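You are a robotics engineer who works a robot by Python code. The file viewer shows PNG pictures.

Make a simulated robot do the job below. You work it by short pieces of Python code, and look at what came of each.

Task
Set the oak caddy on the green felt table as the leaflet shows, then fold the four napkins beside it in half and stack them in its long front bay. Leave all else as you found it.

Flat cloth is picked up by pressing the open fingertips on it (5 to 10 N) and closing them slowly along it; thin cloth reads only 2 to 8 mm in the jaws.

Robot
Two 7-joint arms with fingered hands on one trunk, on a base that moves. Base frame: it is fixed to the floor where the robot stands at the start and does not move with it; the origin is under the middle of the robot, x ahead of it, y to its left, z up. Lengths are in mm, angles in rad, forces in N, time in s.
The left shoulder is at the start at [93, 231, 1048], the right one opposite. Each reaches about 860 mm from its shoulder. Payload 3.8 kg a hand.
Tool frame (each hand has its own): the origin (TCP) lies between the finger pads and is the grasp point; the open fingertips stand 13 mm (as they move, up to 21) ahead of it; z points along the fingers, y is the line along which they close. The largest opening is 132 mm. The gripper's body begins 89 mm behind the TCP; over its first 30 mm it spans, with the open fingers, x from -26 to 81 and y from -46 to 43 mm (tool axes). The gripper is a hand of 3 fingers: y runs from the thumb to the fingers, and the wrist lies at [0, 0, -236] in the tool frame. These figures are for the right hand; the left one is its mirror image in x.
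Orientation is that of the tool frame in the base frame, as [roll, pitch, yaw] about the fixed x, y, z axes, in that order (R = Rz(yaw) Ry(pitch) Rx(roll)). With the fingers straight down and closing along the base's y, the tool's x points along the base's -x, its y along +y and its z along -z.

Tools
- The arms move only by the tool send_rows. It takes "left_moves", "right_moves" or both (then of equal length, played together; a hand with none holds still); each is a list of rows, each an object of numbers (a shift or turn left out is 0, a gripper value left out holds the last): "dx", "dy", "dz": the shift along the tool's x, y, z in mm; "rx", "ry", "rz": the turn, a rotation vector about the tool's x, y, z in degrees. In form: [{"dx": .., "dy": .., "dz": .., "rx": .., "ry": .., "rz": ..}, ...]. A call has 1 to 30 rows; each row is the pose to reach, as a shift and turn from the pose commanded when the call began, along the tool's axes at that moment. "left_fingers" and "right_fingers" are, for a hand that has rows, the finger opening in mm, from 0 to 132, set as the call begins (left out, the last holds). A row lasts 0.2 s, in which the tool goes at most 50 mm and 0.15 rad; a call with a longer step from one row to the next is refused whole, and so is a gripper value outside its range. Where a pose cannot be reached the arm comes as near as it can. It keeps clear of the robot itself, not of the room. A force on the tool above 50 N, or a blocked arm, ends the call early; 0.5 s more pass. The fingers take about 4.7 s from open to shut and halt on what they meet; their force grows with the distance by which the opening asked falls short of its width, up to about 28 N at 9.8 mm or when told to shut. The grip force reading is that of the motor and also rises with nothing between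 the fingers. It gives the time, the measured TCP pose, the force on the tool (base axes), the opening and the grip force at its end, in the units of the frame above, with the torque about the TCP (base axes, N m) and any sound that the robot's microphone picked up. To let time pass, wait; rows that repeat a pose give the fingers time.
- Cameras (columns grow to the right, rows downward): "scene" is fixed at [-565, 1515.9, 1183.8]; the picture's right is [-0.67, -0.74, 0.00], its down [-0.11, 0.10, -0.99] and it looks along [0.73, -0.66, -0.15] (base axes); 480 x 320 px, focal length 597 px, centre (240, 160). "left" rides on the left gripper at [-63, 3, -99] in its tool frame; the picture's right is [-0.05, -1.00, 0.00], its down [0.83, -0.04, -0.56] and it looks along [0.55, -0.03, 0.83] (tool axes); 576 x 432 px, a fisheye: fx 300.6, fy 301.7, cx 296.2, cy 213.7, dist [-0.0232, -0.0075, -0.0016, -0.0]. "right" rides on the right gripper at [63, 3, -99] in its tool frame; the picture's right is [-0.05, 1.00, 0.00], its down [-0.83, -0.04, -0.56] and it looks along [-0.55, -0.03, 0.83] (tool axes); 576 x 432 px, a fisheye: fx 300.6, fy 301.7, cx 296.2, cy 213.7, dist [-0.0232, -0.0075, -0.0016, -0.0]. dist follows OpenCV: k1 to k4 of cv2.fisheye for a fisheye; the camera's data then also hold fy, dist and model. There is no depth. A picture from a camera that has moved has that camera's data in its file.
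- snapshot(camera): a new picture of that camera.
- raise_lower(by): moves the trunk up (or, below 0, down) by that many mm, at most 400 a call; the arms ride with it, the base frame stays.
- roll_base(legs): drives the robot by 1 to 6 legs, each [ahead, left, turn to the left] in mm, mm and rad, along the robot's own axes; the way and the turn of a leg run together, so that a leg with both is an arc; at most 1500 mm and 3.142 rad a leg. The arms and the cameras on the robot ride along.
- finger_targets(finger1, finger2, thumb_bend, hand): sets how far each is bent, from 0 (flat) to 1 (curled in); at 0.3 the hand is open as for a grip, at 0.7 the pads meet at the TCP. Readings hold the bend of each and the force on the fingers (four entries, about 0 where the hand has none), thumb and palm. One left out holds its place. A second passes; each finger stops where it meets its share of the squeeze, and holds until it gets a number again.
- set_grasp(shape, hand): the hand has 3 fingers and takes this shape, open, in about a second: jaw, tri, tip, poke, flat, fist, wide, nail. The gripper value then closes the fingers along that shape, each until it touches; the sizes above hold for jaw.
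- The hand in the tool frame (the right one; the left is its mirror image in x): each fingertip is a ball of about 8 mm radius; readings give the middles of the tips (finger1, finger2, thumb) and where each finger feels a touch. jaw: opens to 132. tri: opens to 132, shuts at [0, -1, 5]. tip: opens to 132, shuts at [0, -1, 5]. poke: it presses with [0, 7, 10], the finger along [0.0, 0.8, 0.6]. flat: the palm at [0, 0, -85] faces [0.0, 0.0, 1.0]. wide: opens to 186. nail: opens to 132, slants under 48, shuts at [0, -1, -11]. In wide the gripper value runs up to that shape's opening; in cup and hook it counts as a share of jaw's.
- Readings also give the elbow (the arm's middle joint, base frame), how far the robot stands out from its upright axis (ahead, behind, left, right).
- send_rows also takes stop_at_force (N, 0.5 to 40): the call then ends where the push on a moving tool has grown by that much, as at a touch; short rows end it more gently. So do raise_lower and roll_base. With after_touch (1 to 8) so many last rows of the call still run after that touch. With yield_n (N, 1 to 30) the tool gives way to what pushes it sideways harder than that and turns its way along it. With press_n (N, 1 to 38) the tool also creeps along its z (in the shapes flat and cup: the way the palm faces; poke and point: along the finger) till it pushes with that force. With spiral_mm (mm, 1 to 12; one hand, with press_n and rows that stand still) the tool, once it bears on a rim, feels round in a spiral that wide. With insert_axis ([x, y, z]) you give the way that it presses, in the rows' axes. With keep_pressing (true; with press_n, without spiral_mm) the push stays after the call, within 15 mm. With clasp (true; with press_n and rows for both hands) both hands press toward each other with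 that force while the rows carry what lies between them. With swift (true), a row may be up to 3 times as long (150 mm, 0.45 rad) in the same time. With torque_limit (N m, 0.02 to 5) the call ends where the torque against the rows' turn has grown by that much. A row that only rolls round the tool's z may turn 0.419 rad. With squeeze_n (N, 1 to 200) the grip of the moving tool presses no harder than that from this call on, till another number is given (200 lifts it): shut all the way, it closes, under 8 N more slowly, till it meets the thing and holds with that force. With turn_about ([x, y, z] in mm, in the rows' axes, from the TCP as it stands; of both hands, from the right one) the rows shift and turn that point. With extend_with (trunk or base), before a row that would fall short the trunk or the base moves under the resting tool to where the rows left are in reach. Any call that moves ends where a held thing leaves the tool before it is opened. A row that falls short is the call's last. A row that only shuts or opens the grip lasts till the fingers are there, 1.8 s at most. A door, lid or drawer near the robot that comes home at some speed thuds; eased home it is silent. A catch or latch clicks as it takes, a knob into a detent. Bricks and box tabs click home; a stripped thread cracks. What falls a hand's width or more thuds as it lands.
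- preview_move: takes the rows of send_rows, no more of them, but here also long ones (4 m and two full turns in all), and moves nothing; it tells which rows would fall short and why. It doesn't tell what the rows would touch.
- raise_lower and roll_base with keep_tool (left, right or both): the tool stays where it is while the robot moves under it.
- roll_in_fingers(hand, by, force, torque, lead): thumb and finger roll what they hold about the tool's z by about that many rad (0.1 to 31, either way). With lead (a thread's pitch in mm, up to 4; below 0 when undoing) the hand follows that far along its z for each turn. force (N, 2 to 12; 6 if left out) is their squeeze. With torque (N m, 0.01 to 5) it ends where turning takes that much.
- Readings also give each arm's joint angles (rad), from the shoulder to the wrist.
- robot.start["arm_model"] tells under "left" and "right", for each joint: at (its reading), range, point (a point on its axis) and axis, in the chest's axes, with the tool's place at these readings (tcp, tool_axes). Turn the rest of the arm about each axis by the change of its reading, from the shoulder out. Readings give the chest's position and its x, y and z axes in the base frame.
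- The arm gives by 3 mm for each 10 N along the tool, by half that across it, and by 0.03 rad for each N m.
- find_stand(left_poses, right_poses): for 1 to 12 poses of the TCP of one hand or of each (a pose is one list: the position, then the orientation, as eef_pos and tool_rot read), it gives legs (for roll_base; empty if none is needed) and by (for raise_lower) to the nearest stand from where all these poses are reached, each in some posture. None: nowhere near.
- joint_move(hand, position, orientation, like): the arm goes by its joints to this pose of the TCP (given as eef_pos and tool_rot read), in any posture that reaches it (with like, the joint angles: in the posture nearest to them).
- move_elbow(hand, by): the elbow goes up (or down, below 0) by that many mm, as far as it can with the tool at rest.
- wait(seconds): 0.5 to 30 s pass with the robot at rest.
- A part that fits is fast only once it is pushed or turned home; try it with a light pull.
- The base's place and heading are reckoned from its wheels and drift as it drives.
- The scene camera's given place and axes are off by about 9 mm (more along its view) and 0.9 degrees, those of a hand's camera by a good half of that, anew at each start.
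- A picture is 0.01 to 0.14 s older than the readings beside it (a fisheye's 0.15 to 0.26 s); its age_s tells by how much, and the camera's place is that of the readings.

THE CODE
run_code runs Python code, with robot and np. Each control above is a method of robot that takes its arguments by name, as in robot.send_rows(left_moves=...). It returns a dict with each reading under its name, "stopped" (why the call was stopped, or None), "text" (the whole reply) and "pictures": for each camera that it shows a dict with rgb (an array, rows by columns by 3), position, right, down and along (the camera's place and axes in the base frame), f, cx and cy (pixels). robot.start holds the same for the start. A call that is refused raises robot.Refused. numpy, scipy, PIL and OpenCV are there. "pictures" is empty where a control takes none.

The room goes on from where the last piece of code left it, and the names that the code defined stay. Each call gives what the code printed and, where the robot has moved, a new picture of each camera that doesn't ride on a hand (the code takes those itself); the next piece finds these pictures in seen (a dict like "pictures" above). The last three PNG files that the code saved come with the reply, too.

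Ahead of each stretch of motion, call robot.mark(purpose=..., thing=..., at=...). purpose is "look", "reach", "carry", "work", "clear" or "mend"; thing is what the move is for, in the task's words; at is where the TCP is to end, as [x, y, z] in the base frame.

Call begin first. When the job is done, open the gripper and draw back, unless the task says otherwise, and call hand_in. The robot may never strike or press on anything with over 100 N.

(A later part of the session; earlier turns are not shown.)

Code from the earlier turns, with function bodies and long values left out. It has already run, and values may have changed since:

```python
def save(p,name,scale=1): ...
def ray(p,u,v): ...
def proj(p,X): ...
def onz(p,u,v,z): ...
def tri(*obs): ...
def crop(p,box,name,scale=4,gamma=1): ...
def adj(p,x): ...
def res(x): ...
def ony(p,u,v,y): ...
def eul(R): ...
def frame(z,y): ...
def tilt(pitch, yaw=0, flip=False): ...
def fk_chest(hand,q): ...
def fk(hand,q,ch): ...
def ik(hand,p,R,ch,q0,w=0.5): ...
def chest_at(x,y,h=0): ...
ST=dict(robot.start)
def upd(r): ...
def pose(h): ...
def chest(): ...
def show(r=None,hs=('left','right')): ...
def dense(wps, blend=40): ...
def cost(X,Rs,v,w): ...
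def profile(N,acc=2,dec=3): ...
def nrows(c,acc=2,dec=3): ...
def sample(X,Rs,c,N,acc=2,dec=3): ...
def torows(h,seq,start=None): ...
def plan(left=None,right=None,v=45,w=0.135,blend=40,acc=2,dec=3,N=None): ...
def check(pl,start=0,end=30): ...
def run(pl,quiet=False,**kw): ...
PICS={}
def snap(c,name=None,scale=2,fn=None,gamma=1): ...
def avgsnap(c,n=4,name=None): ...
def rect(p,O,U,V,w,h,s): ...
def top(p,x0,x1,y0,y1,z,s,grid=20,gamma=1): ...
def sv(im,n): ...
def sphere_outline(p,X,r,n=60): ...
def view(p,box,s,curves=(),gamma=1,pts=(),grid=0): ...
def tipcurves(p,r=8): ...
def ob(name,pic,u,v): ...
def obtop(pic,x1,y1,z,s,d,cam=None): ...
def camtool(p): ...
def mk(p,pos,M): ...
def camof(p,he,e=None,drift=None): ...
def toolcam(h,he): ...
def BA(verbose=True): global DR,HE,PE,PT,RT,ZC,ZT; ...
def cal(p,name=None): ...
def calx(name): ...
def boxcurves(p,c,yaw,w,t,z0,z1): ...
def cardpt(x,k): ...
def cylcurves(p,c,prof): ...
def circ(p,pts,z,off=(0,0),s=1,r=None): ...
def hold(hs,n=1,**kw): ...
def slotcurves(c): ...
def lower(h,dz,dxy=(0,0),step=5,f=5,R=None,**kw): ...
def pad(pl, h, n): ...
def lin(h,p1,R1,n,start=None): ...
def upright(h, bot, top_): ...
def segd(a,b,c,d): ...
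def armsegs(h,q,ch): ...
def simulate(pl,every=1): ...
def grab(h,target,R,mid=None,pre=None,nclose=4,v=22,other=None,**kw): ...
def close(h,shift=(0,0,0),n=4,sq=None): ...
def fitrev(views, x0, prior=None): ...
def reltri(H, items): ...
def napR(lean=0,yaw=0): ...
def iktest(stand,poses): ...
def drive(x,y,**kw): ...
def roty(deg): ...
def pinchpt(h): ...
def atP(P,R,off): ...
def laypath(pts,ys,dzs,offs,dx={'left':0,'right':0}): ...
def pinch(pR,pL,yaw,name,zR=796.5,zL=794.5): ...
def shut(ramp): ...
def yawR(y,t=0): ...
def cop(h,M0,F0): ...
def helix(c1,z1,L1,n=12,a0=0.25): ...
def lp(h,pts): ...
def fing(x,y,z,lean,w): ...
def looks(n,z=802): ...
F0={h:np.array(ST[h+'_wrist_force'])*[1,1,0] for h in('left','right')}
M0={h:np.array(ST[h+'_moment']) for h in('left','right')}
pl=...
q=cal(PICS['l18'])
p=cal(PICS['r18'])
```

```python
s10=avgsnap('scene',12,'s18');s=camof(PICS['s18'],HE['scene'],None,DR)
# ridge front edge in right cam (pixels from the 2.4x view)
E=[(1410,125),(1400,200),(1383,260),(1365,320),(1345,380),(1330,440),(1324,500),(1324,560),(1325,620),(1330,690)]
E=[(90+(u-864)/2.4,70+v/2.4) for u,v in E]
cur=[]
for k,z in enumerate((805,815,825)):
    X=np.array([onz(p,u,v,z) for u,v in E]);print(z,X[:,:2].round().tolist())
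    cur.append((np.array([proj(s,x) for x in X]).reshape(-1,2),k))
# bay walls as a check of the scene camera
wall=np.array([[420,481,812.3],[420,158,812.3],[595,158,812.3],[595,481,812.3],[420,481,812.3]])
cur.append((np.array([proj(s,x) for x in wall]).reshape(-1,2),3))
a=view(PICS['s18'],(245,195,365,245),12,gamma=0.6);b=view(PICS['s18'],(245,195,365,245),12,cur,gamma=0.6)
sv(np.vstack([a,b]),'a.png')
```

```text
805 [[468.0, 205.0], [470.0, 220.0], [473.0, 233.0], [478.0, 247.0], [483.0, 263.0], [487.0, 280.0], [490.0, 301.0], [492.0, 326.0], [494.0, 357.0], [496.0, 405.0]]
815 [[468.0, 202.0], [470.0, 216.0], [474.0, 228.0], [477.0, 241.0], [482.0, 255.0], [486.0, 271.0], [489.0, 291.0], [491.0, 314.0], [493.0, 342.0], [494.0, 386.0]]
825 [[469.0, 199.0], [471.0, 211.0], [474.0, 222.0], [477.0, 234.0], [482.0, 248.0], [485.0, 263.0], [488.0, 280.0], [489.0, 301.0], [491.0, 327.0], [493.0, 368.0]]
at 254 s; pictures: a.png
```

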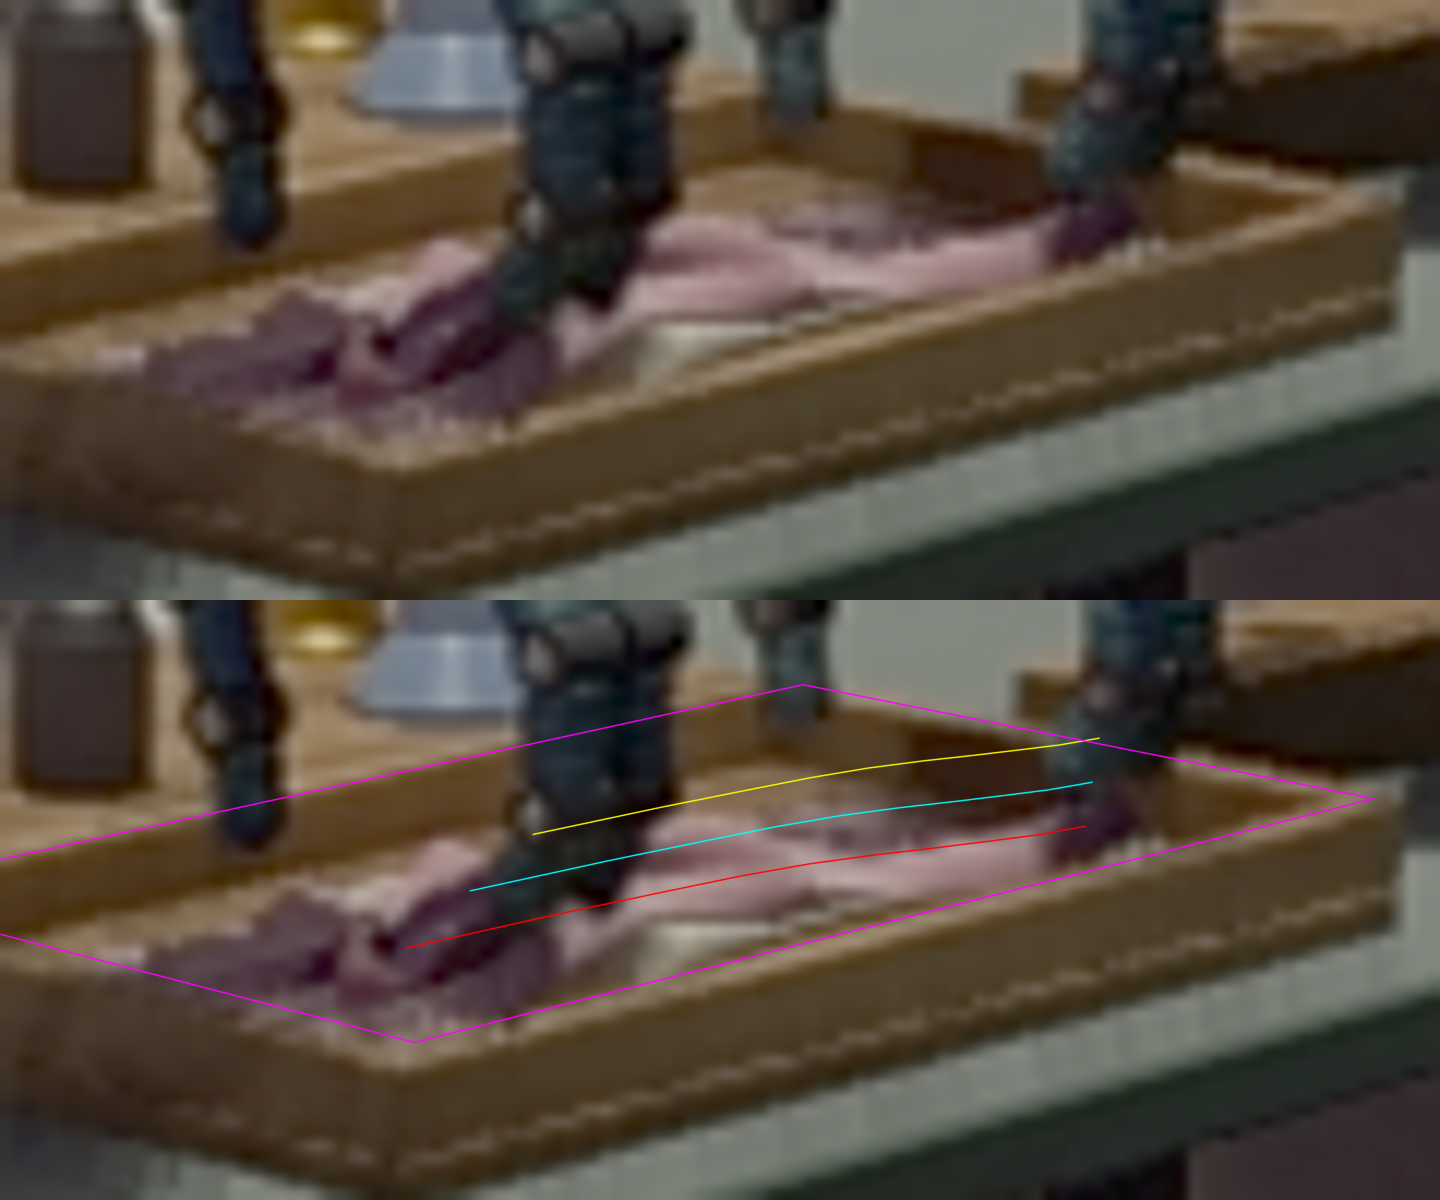

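```python
def mid(x,y,z,lean): return atP([x,y,z],napR(lean),np.array([0,0,4.7]))
robot.mark(purpose='mend',thing='pink napkin: tips on both sides of its midline ridge',at=[454,224,817])
pl=plan(left=[mid(476,405,829,10),mid(471,404,822,14),mid(471,404,811,14)],right=[mid(458,225,830,0),mid(454,224,824,-3),mid(454,224,812.5,-3)],v=4.2,blend=4)
print(len(pl['left']))
run(pl,left_fingers=28,right_fingers=27)
def tipsw():
    for h in('left','right'):
        p0,R0=pose(h);print(h,[(p0+R0@np.array(t)).round(1).tolist() for t in ST[h+'_fingertips']],ST[h+'_finger forces'])
tipsw()
def closeup(n):
    q=avgsnap('left',6,'l'+n);p=avgsnap('right',6,'r'+n);s=avgsnap('scene',6,'s'+n)
    sv(np.hstack([view(q,(200,90,420,310),3.8,gamma=0.5),view(p,(180,90,400,310),3.8,gamma=0.5)]),'a.png')
    sv(np.hstack([view(q,(200,290,400,420),4.2,gamma=0.55),view(p,(190,290,390,420),4.2,gamma=0.55)]),'b.png')
    sv(view(s,(225,165,365,250),9,gamma=0.6),'c.png')
closeup('19')
```

```text
12
t 256.8 stopped: None
  left [470.3 403.8 815. ] [-2.901, 0.001, -1.568] F [-0.6, 0.1, 0.4] M [-0.01, -0.09, -0.01] w 27.3 gf 0.1 q [ 2.2   1.04 -1.52  2.15 -1.69  1.38  1.63]
  right [454.5 223.3 816.9] [3.093, 0.005, -1.576] F [-0.3, 0.1, 0.0] M [-0.01, -0.06, 0.01] w 26.8 gf 0.0 q [ 1.9   1.   -1.14  1.98  1.65 -1.66 -1.73]
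  | left joints allow a turn about the tool's z of: [4.538, -1.396]
  | right joints allow a turn about the tool's z of: [4.712, -1.222]
  | robot x, y, heading: [5.9, 319.9, -0.003]
  | chest position: [54.6, 320.7, 1026.1]
left [[450.8, 415.7, 805.1], [449.4, 391.7, 804.8], [493.1, 404.2, 816.5]] [0.0, 0.1, 0.0, 0.0, 0.0, 0.0]
right [[433.6, 212.3, 813.1], [433.0, 235.2, 812.4], [477.0, 223.1, 811.9]] [0.0, 0.0, 0.0, 0.0, 0.0, 0.1]
at 257 s; pictures: scene, a.png, b.png, c.png
```

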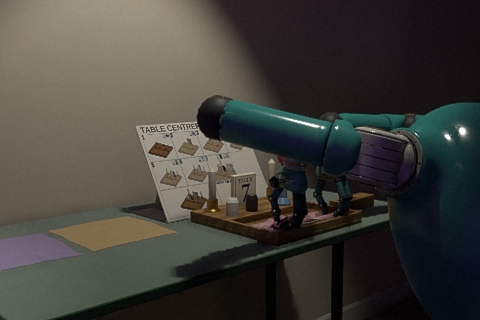

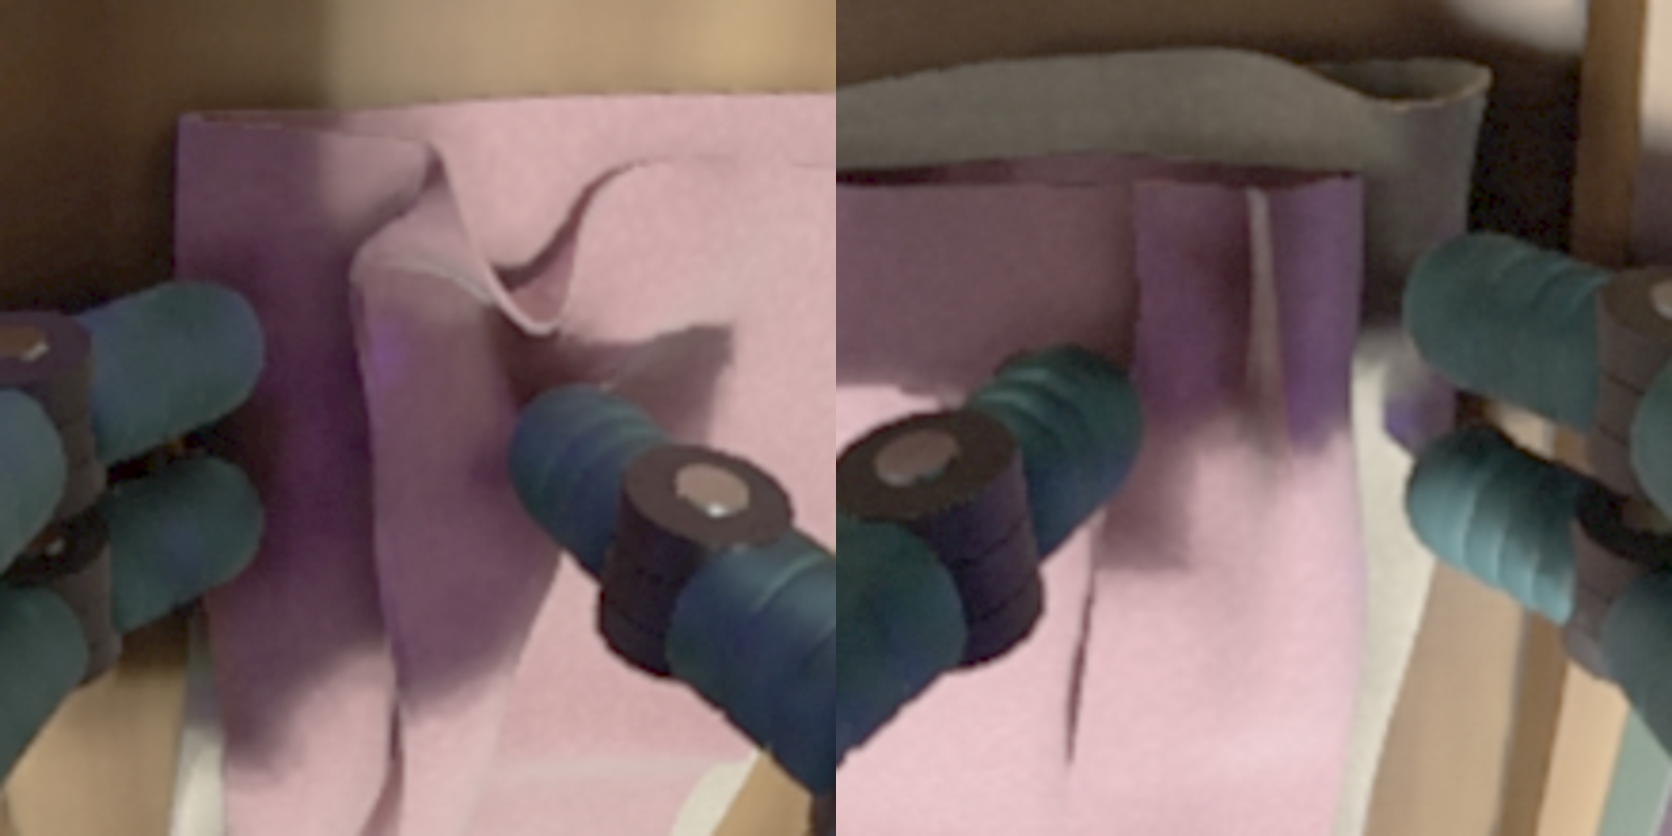

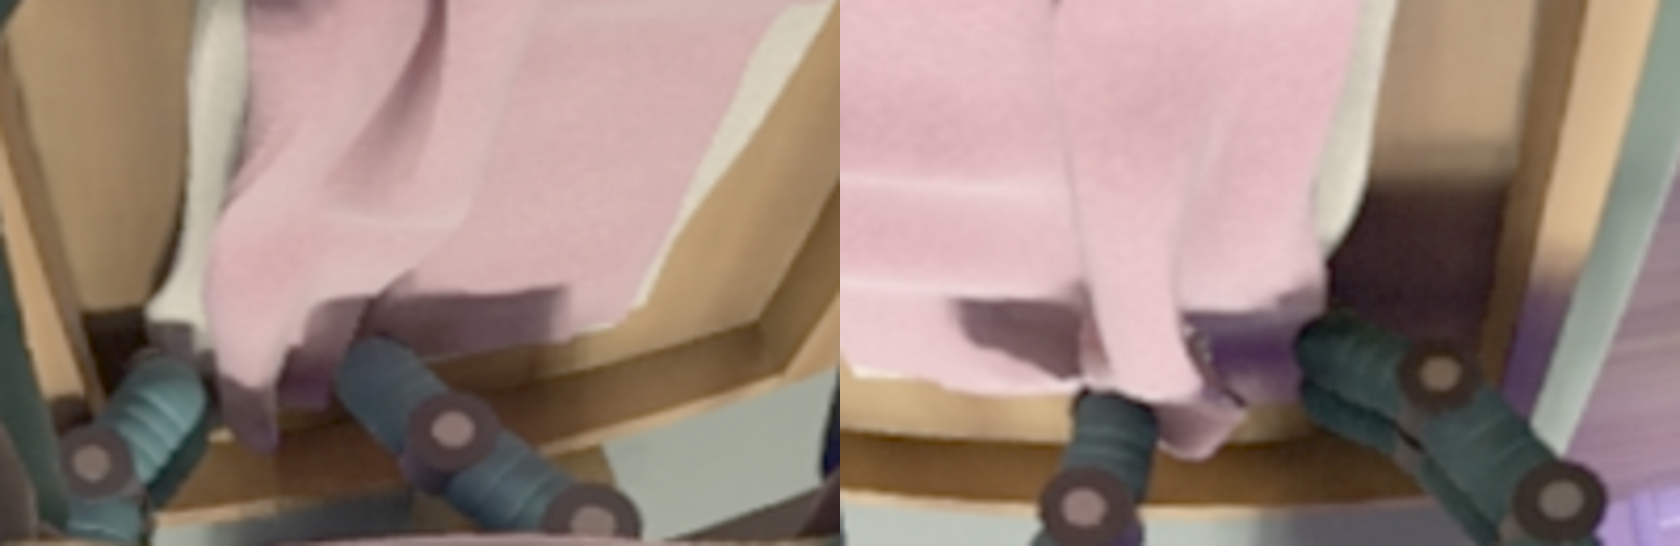

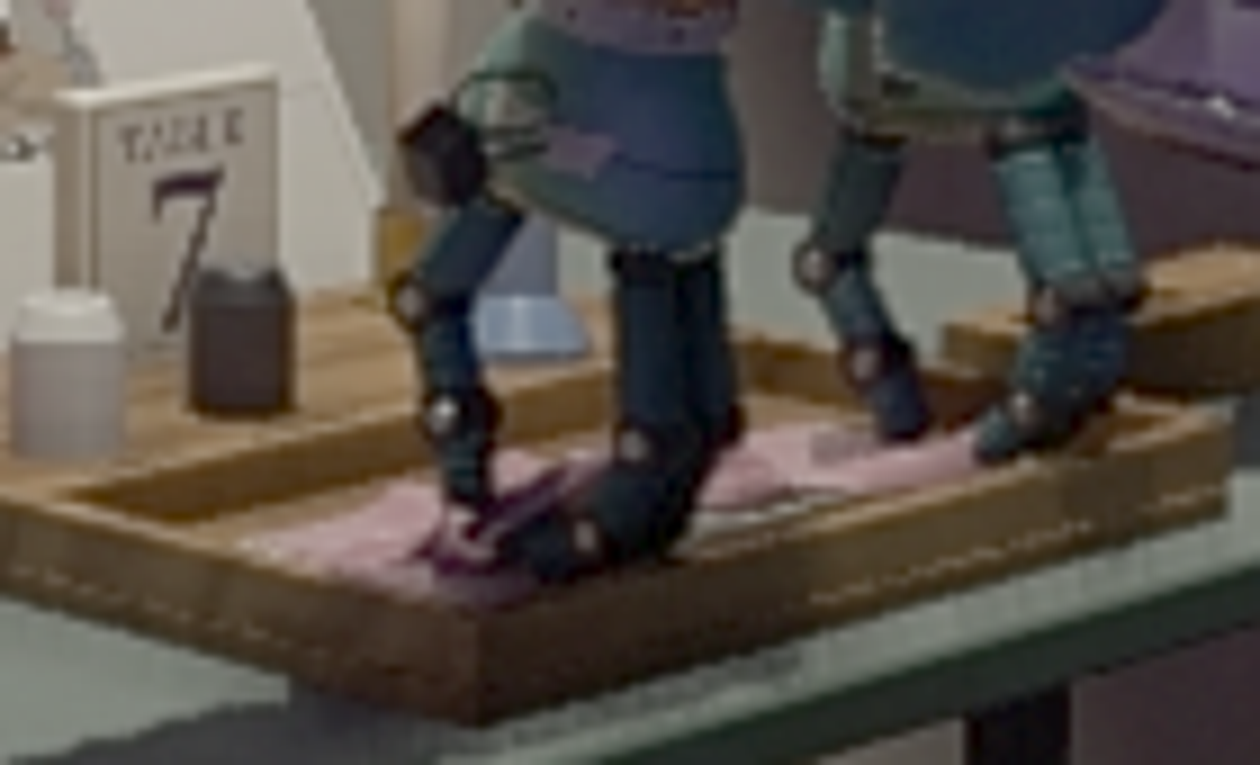

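```python
robot.mark(purpose='mend',thing='pink napkin: pinch its midline ridge',at=[453,221,816])
pl={'left':[mid(471,404,z,l) for z,l in[(810.5,13),(809.5,12),(808.8,12),(808.3,12),(808,12),(808,12),(808,12),(808,12)]],
    'right':[mid(x,y,z,-3) for x,y,z in[(454,222,812),(453.5,221,811.3),(453,221,811),(453,221,811),(453,221,811),(453,221,811),(453,221,811),(453,221,811)]]}
run(pl,left_fingers=0,right_fingers=0,squeeze_n=22)
tipsw()
closeup('20')
```

```text
t 258.9 stopped: None
  left [470.  404.3 812.8] [-2.927, 0.007, -1.568] F [-0.2, -0.1, 0.3] M [0.01, -0.03, 0.0] w 0.0 gf 21.8 q [ 2.19  1.03 -1.52  2.13 -1.66  1.38  1.6 ]
  right [453.8 221.9 816. ] [3.087, 0.0, -1.567] F [-0.2, 0.3, 0.8] M [-0.03, -0.02, 0.01] w 0.0 gf 21.8 q [ 1.9   1.   -1.15  1.98  1.65 -1.66 -1.74]
  | left joints allow a turn about the tool's z of: [4.538, -1.396]
  | right joints allow a turn about the tool's z of: [4.712, -1.222]
  | robot x, y, heading: [5.9, 319.9, -0.003]
  | chest position: [54.5, 320.8, 1026.2]
left [[468.1, 416.6, 807.7], [468.9, 391.9, 807.9], [469.6, 404.1, 809.6]] [0.0, 0.1, 0.0, 0.0, 0.1, 0.0]
right [[452.5, 209.9, 811.0], [452.8, 234.2, 810.7], [454.1, 222.0, 813.7]] [0.0, 0.1, 0.0, 0.1, 0.1, 0.1]
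at 259 s; pictures: scene, a.png, b.png, c.png
```

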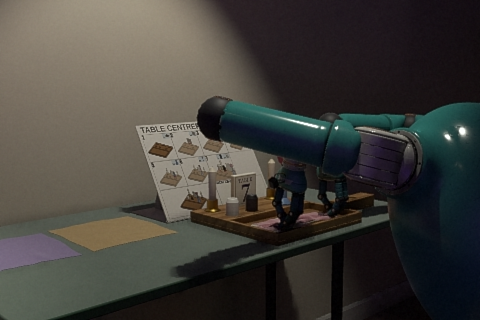

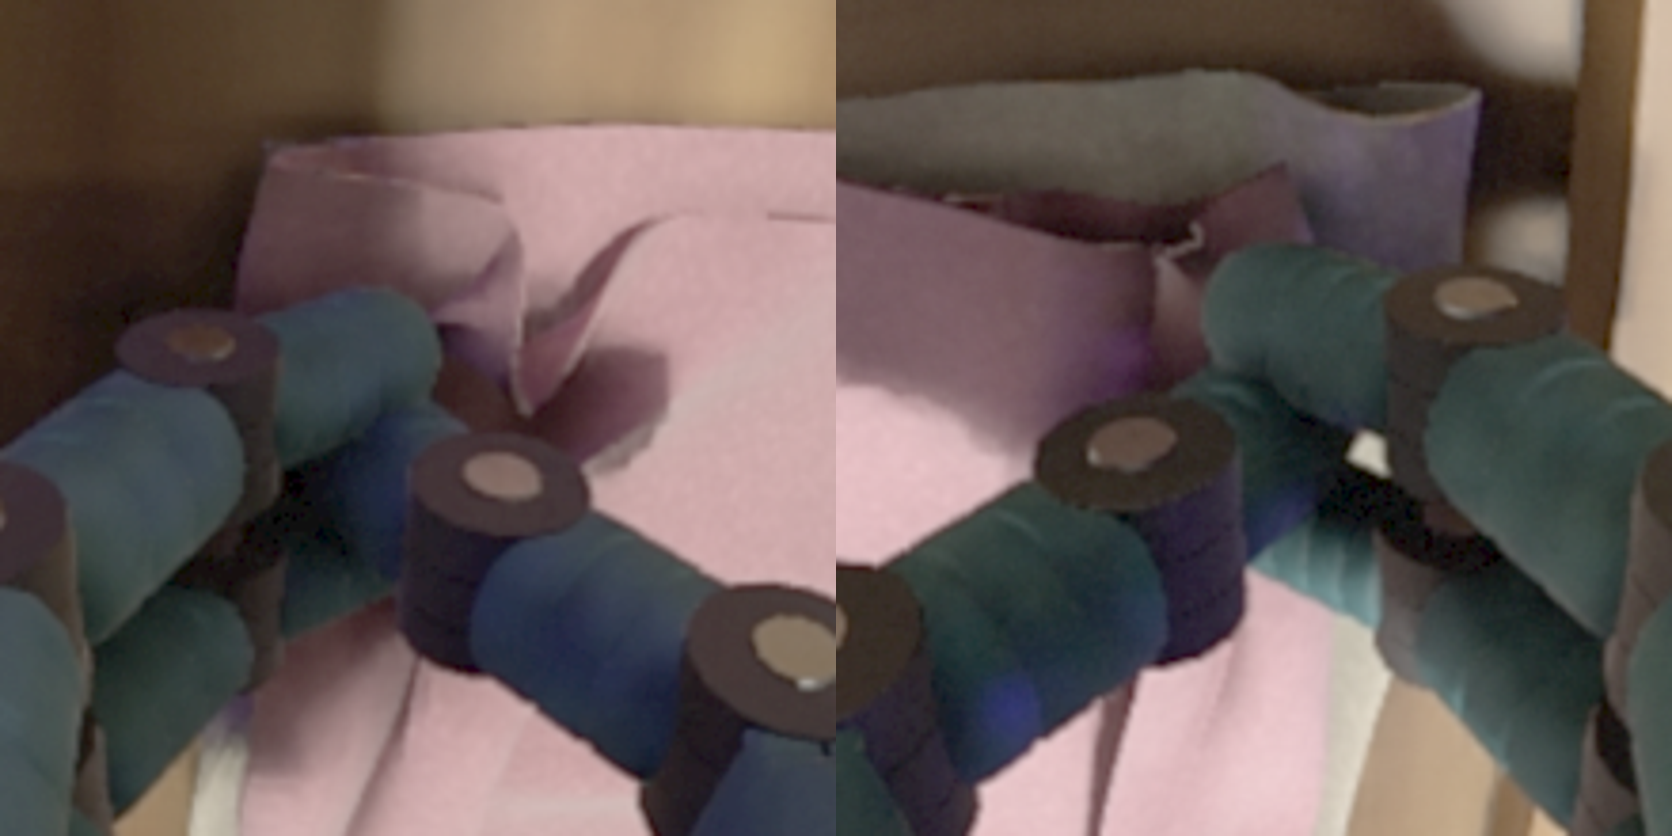

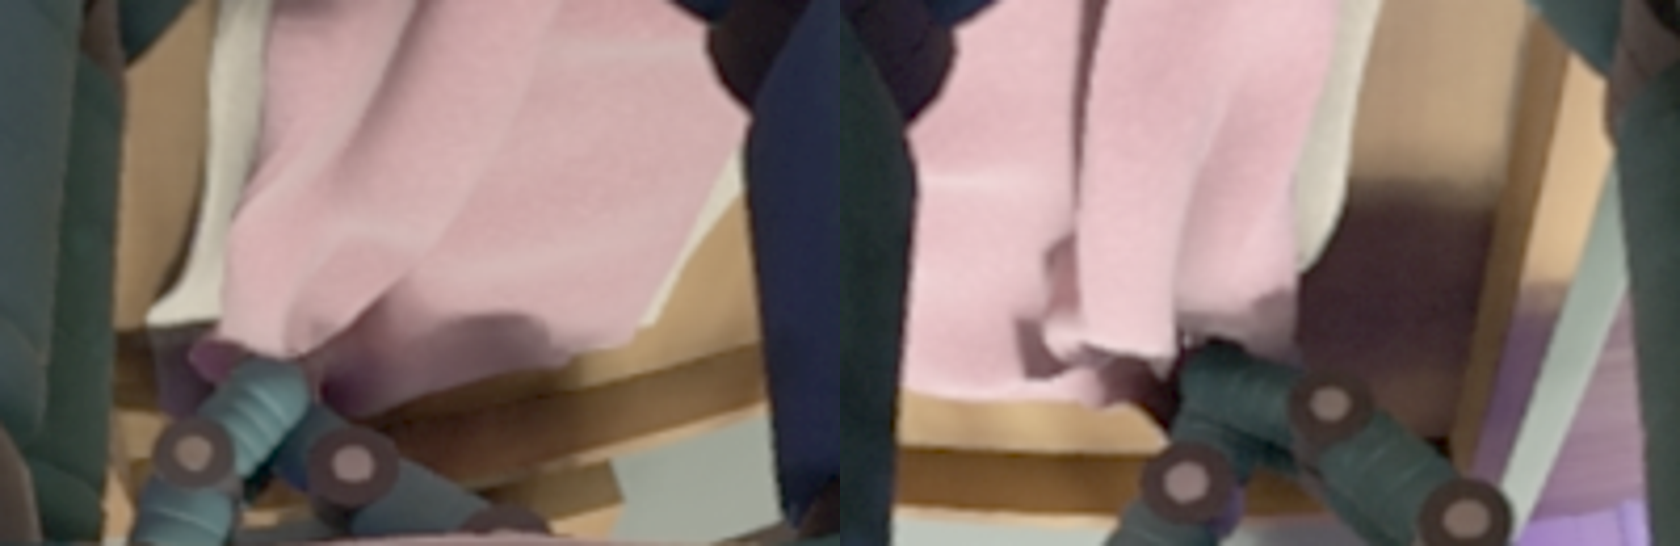

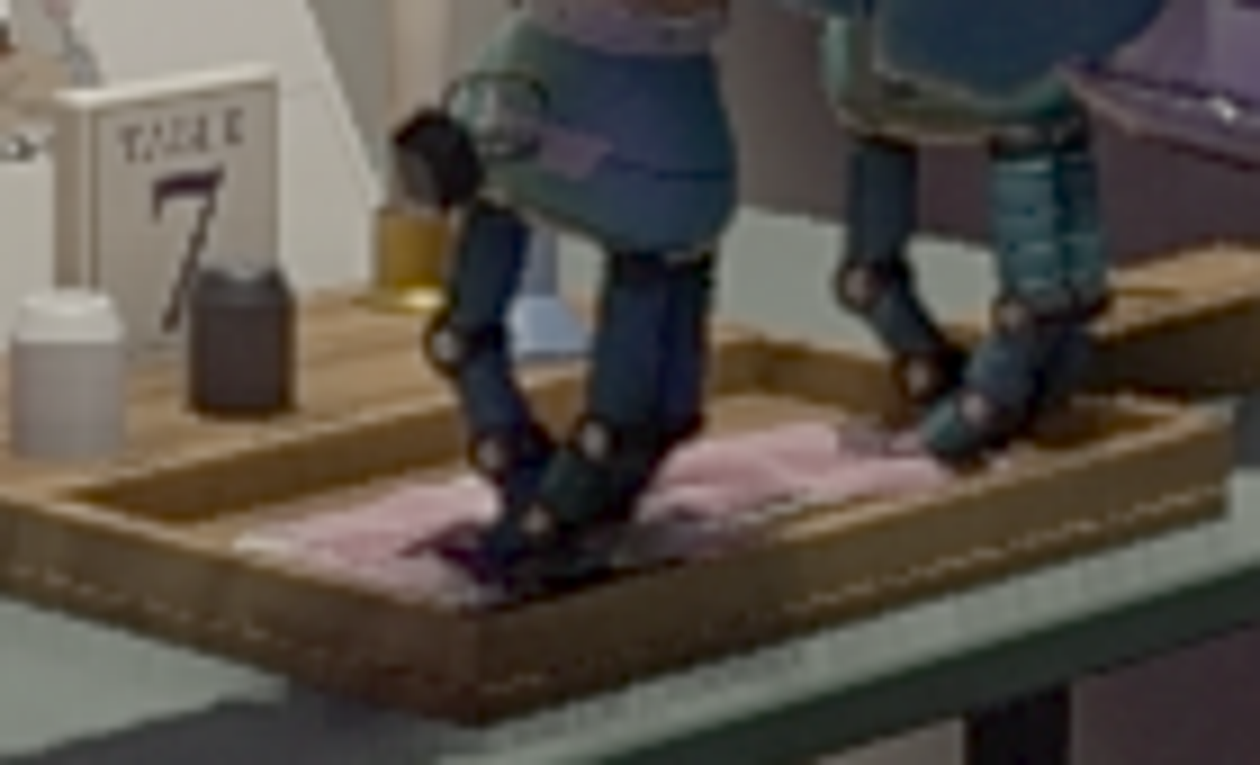

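```python
robot.mark(purpose='mend',thing='pink napkin: lift the empty tips off it',at=[462,222,840])
pl=plan(left=[mid(470,404,824,8),mid(476,404,833,2)],right=[mid(454,222,826,-1),mid(460,222,836,0)],v=8,blend=4)
run(pl)
tipsw()
looks('21',805)
```

```text
t 260.8 stopped: None
  left [476.  404.  838.5] [-3.108, -0.007, -1.571] F [-0.6, -0.1, 0.0] M [0.02, -0.11, 0.0] w 0.0 gf 21.9 q [ 2.19  1.03 -1.46  1.95 -1.41  1.44  1.4 ]
  right [459.3 221.9 840.7] [3.14, -0.002, -1.576] F [-0.4, 0.2, -0.2] M [-0.02, -0.08, 0.0] w 0.0 gf 2.9 q [ 1.94  1.02 -1.13  1.99  1.66 -1.67 -1.72]
  | left joints allow a turn about the tool's z of: [4.363, -1.571]
  | right joints allow a turn about the tool's z of: [4.712, -1.222]
  | robot x, y, heading: [5.9, 319.9, -0.003]
  | chest position: [54.3, 320.8, 1027.6]
left [[475.5, 416.1, 832.9], [477.5, 391.8, 834.3], [474.2, 404.2, 836.4]] [0.0, 0.0, 0.1, 0.1, 0.0, 0.0]
right [[457.1, 209.6, 836.0], [457.2, 233.7, 835.7], [461.5, 221.9, 837.6]] [0.1, 0.0, 0.0, 0.0, 0.0, 0.0]
at 261 s; pictures: scene, a.png, b.png, c.png
```

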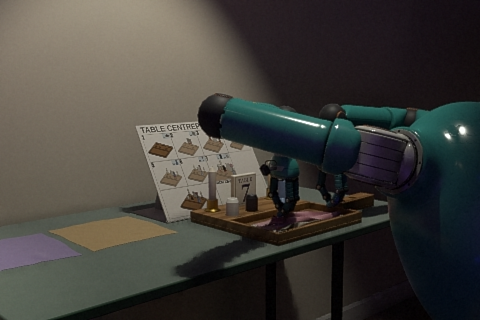

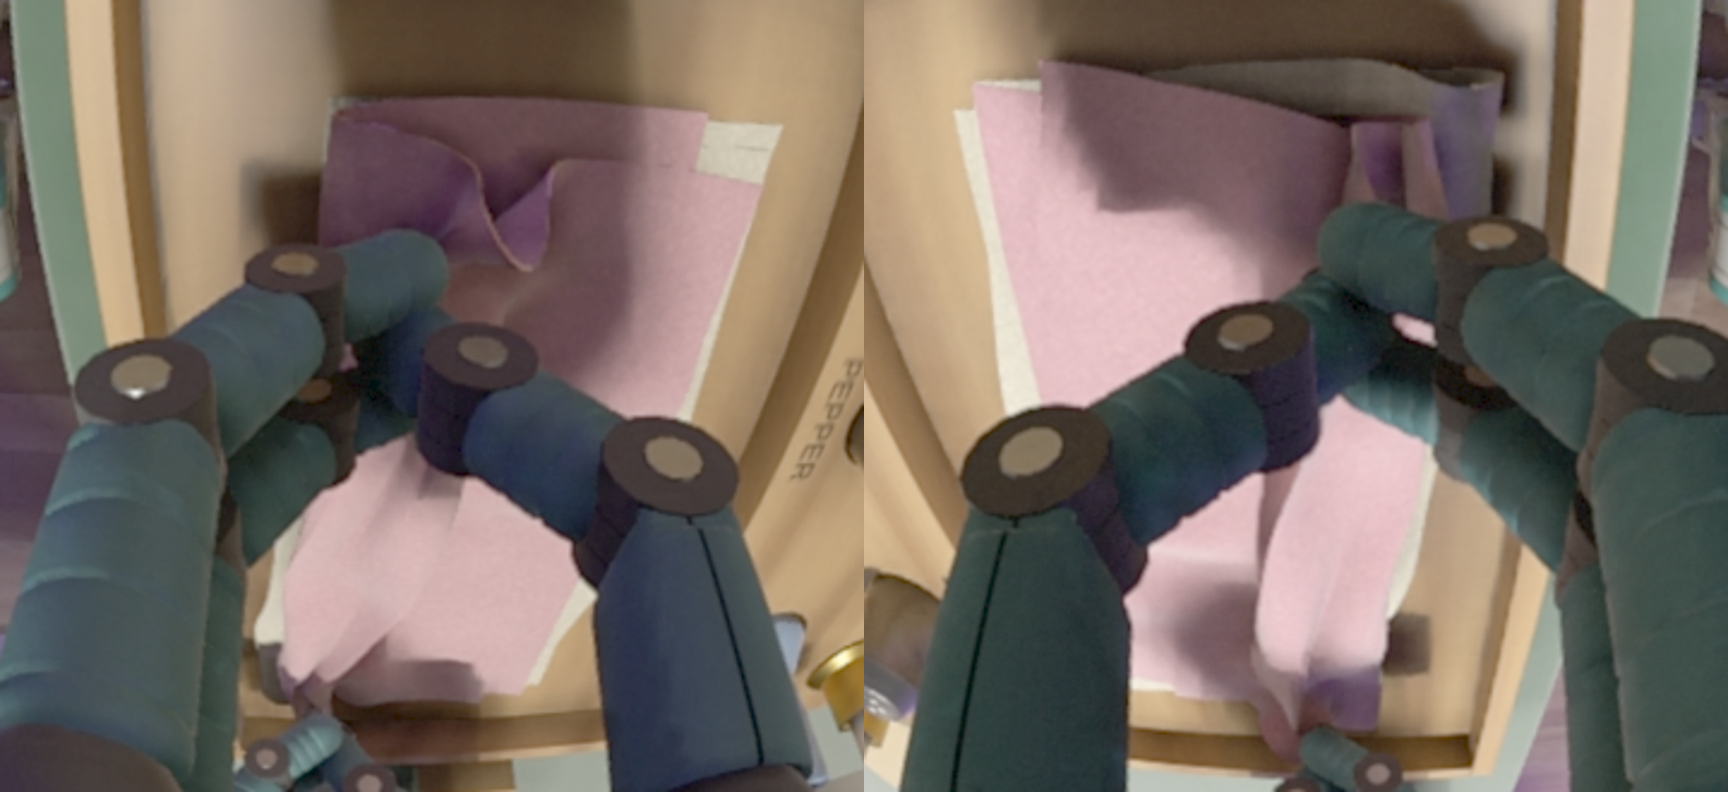

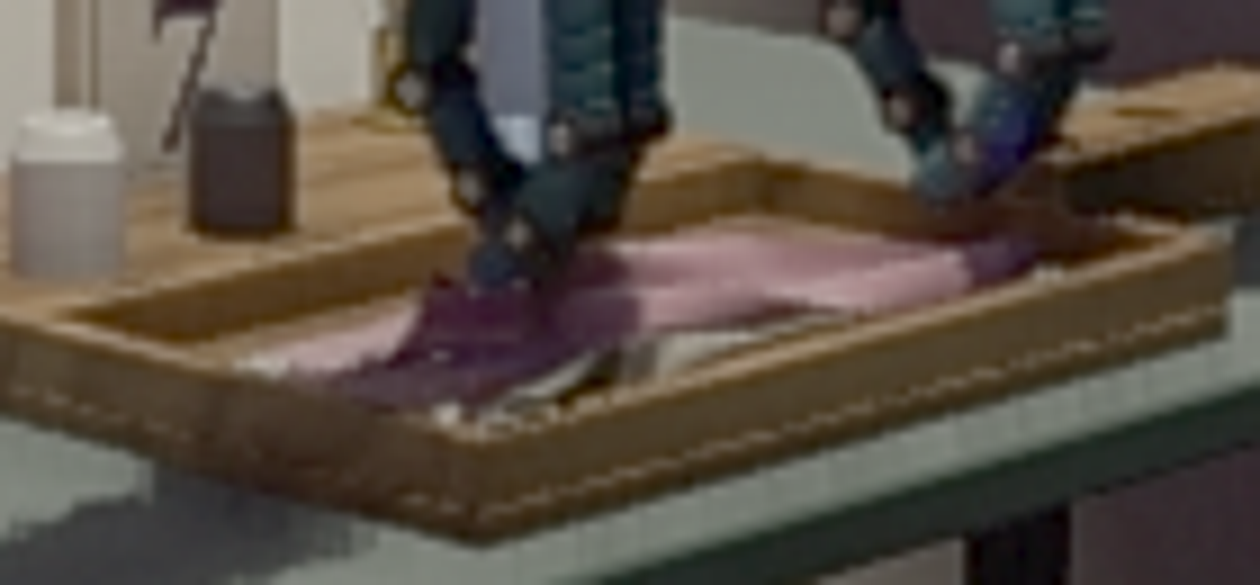

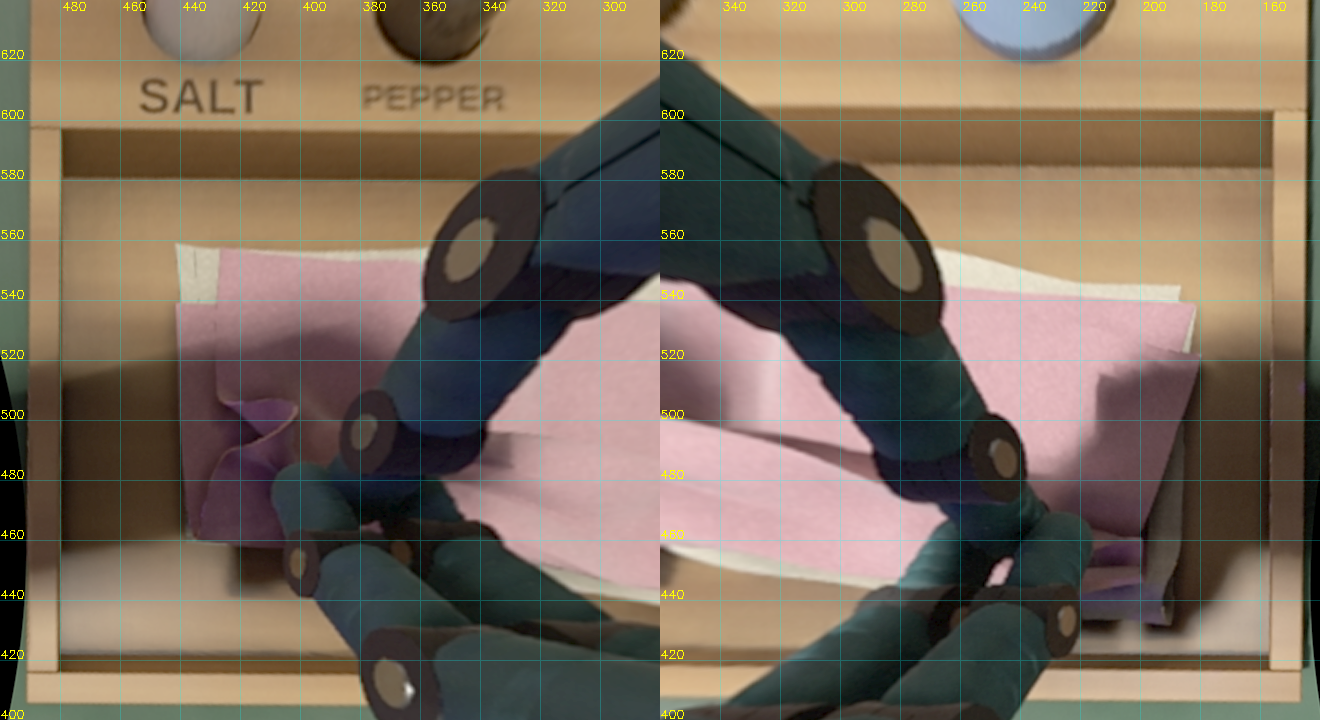

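```python
closeup('22')
print(ST['left_bend'],ST['left_fingertips'],ST['right_bend'],ST['right_fingertips'])
```

```text
[0.72, 0.74, 0.7] [[-12.1, 0.7, 5.5], [12.2, -1.4, 4.3], [-0.2, 1.9, 2.0]] [0.72, 0.72, 0.7] [[12.3, 2.1, 4.7], [-11.8, 2.2, 5.0], [0.0, -2.2, 3.1]]
at 261 s; pictures: a.png, b.png, c.png
```

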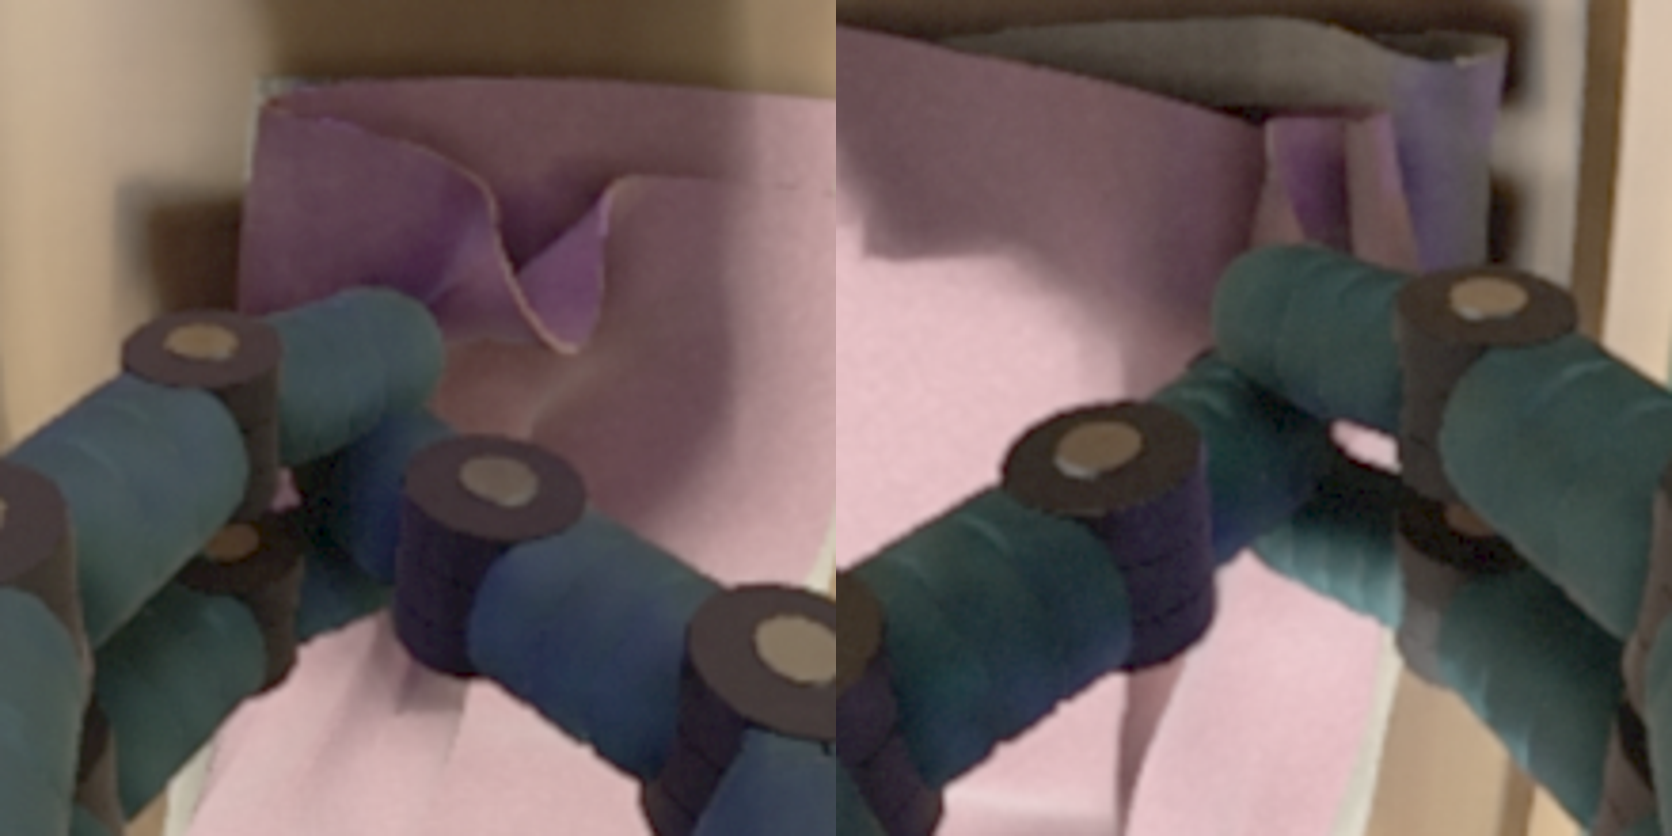

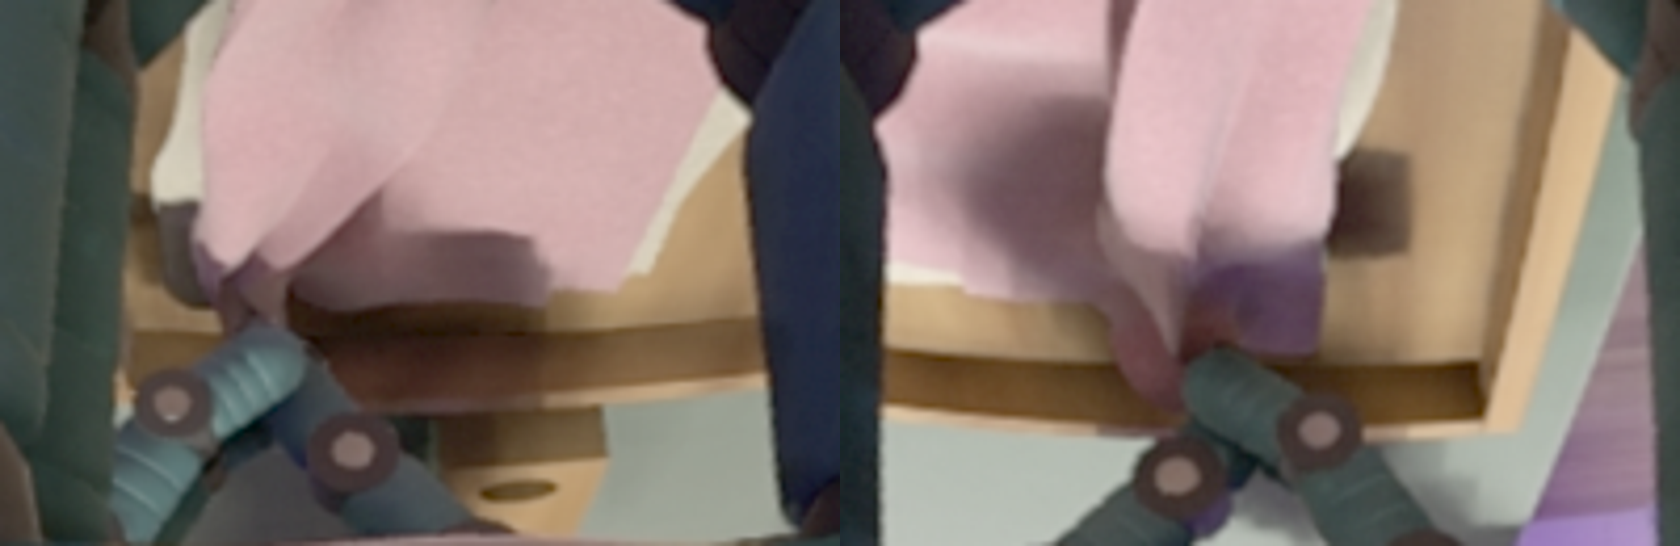

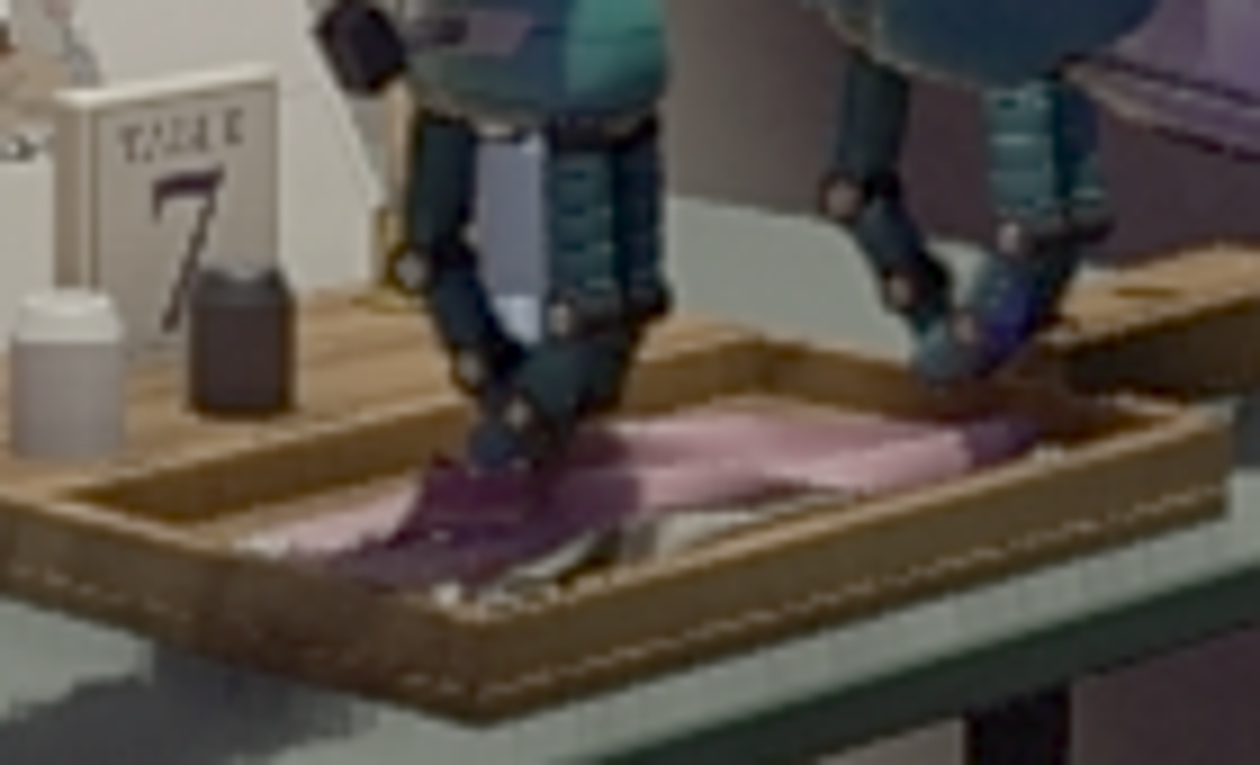

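```python
q=cal(PICS['l22']);p=cal(PICS['r22'])
print('A',tri((p,293.7,122.1),(q,267.9,365)))
print('B',tri((p,314.7,122.1),(q,254.3,368.6)))
print('L end apex',tri((q,200+570/3.8,90+350/3.8),(p,190+(1170-840)/4.2,290+412/4.2)))
for h,c in(('right',q),('left',p)):
    p0,R0=pose(h);print(h,[proj(c,p0+R0@np.array(t)).round(1).tolist() for t in ST[h+'_fingertips']])
sv(view(PICS['l22'],(225,320,305,400),12,gamma=0.5),'a.png');sv(view(PICS['r22'],(230,320,320,410),11,gamma=0.5),'b.png')
```

```text
A (array([459.14, 199.9 , 804.18]), [1.6, 1.6])
B (array([447.72, 199.21, 808.39]), [3.5, 3.5])
L end apex (array([495.46, 416.33, 833.39]), [0.7, 0.7])
right [[266.6, 389.7], [265.8, 379.2], [271.2, 386.4]]
left [[290.2, 387.9], [285.6, 378.8], [290.7, 386.6]]
at 261 s; pictures: a.png, b.png
```

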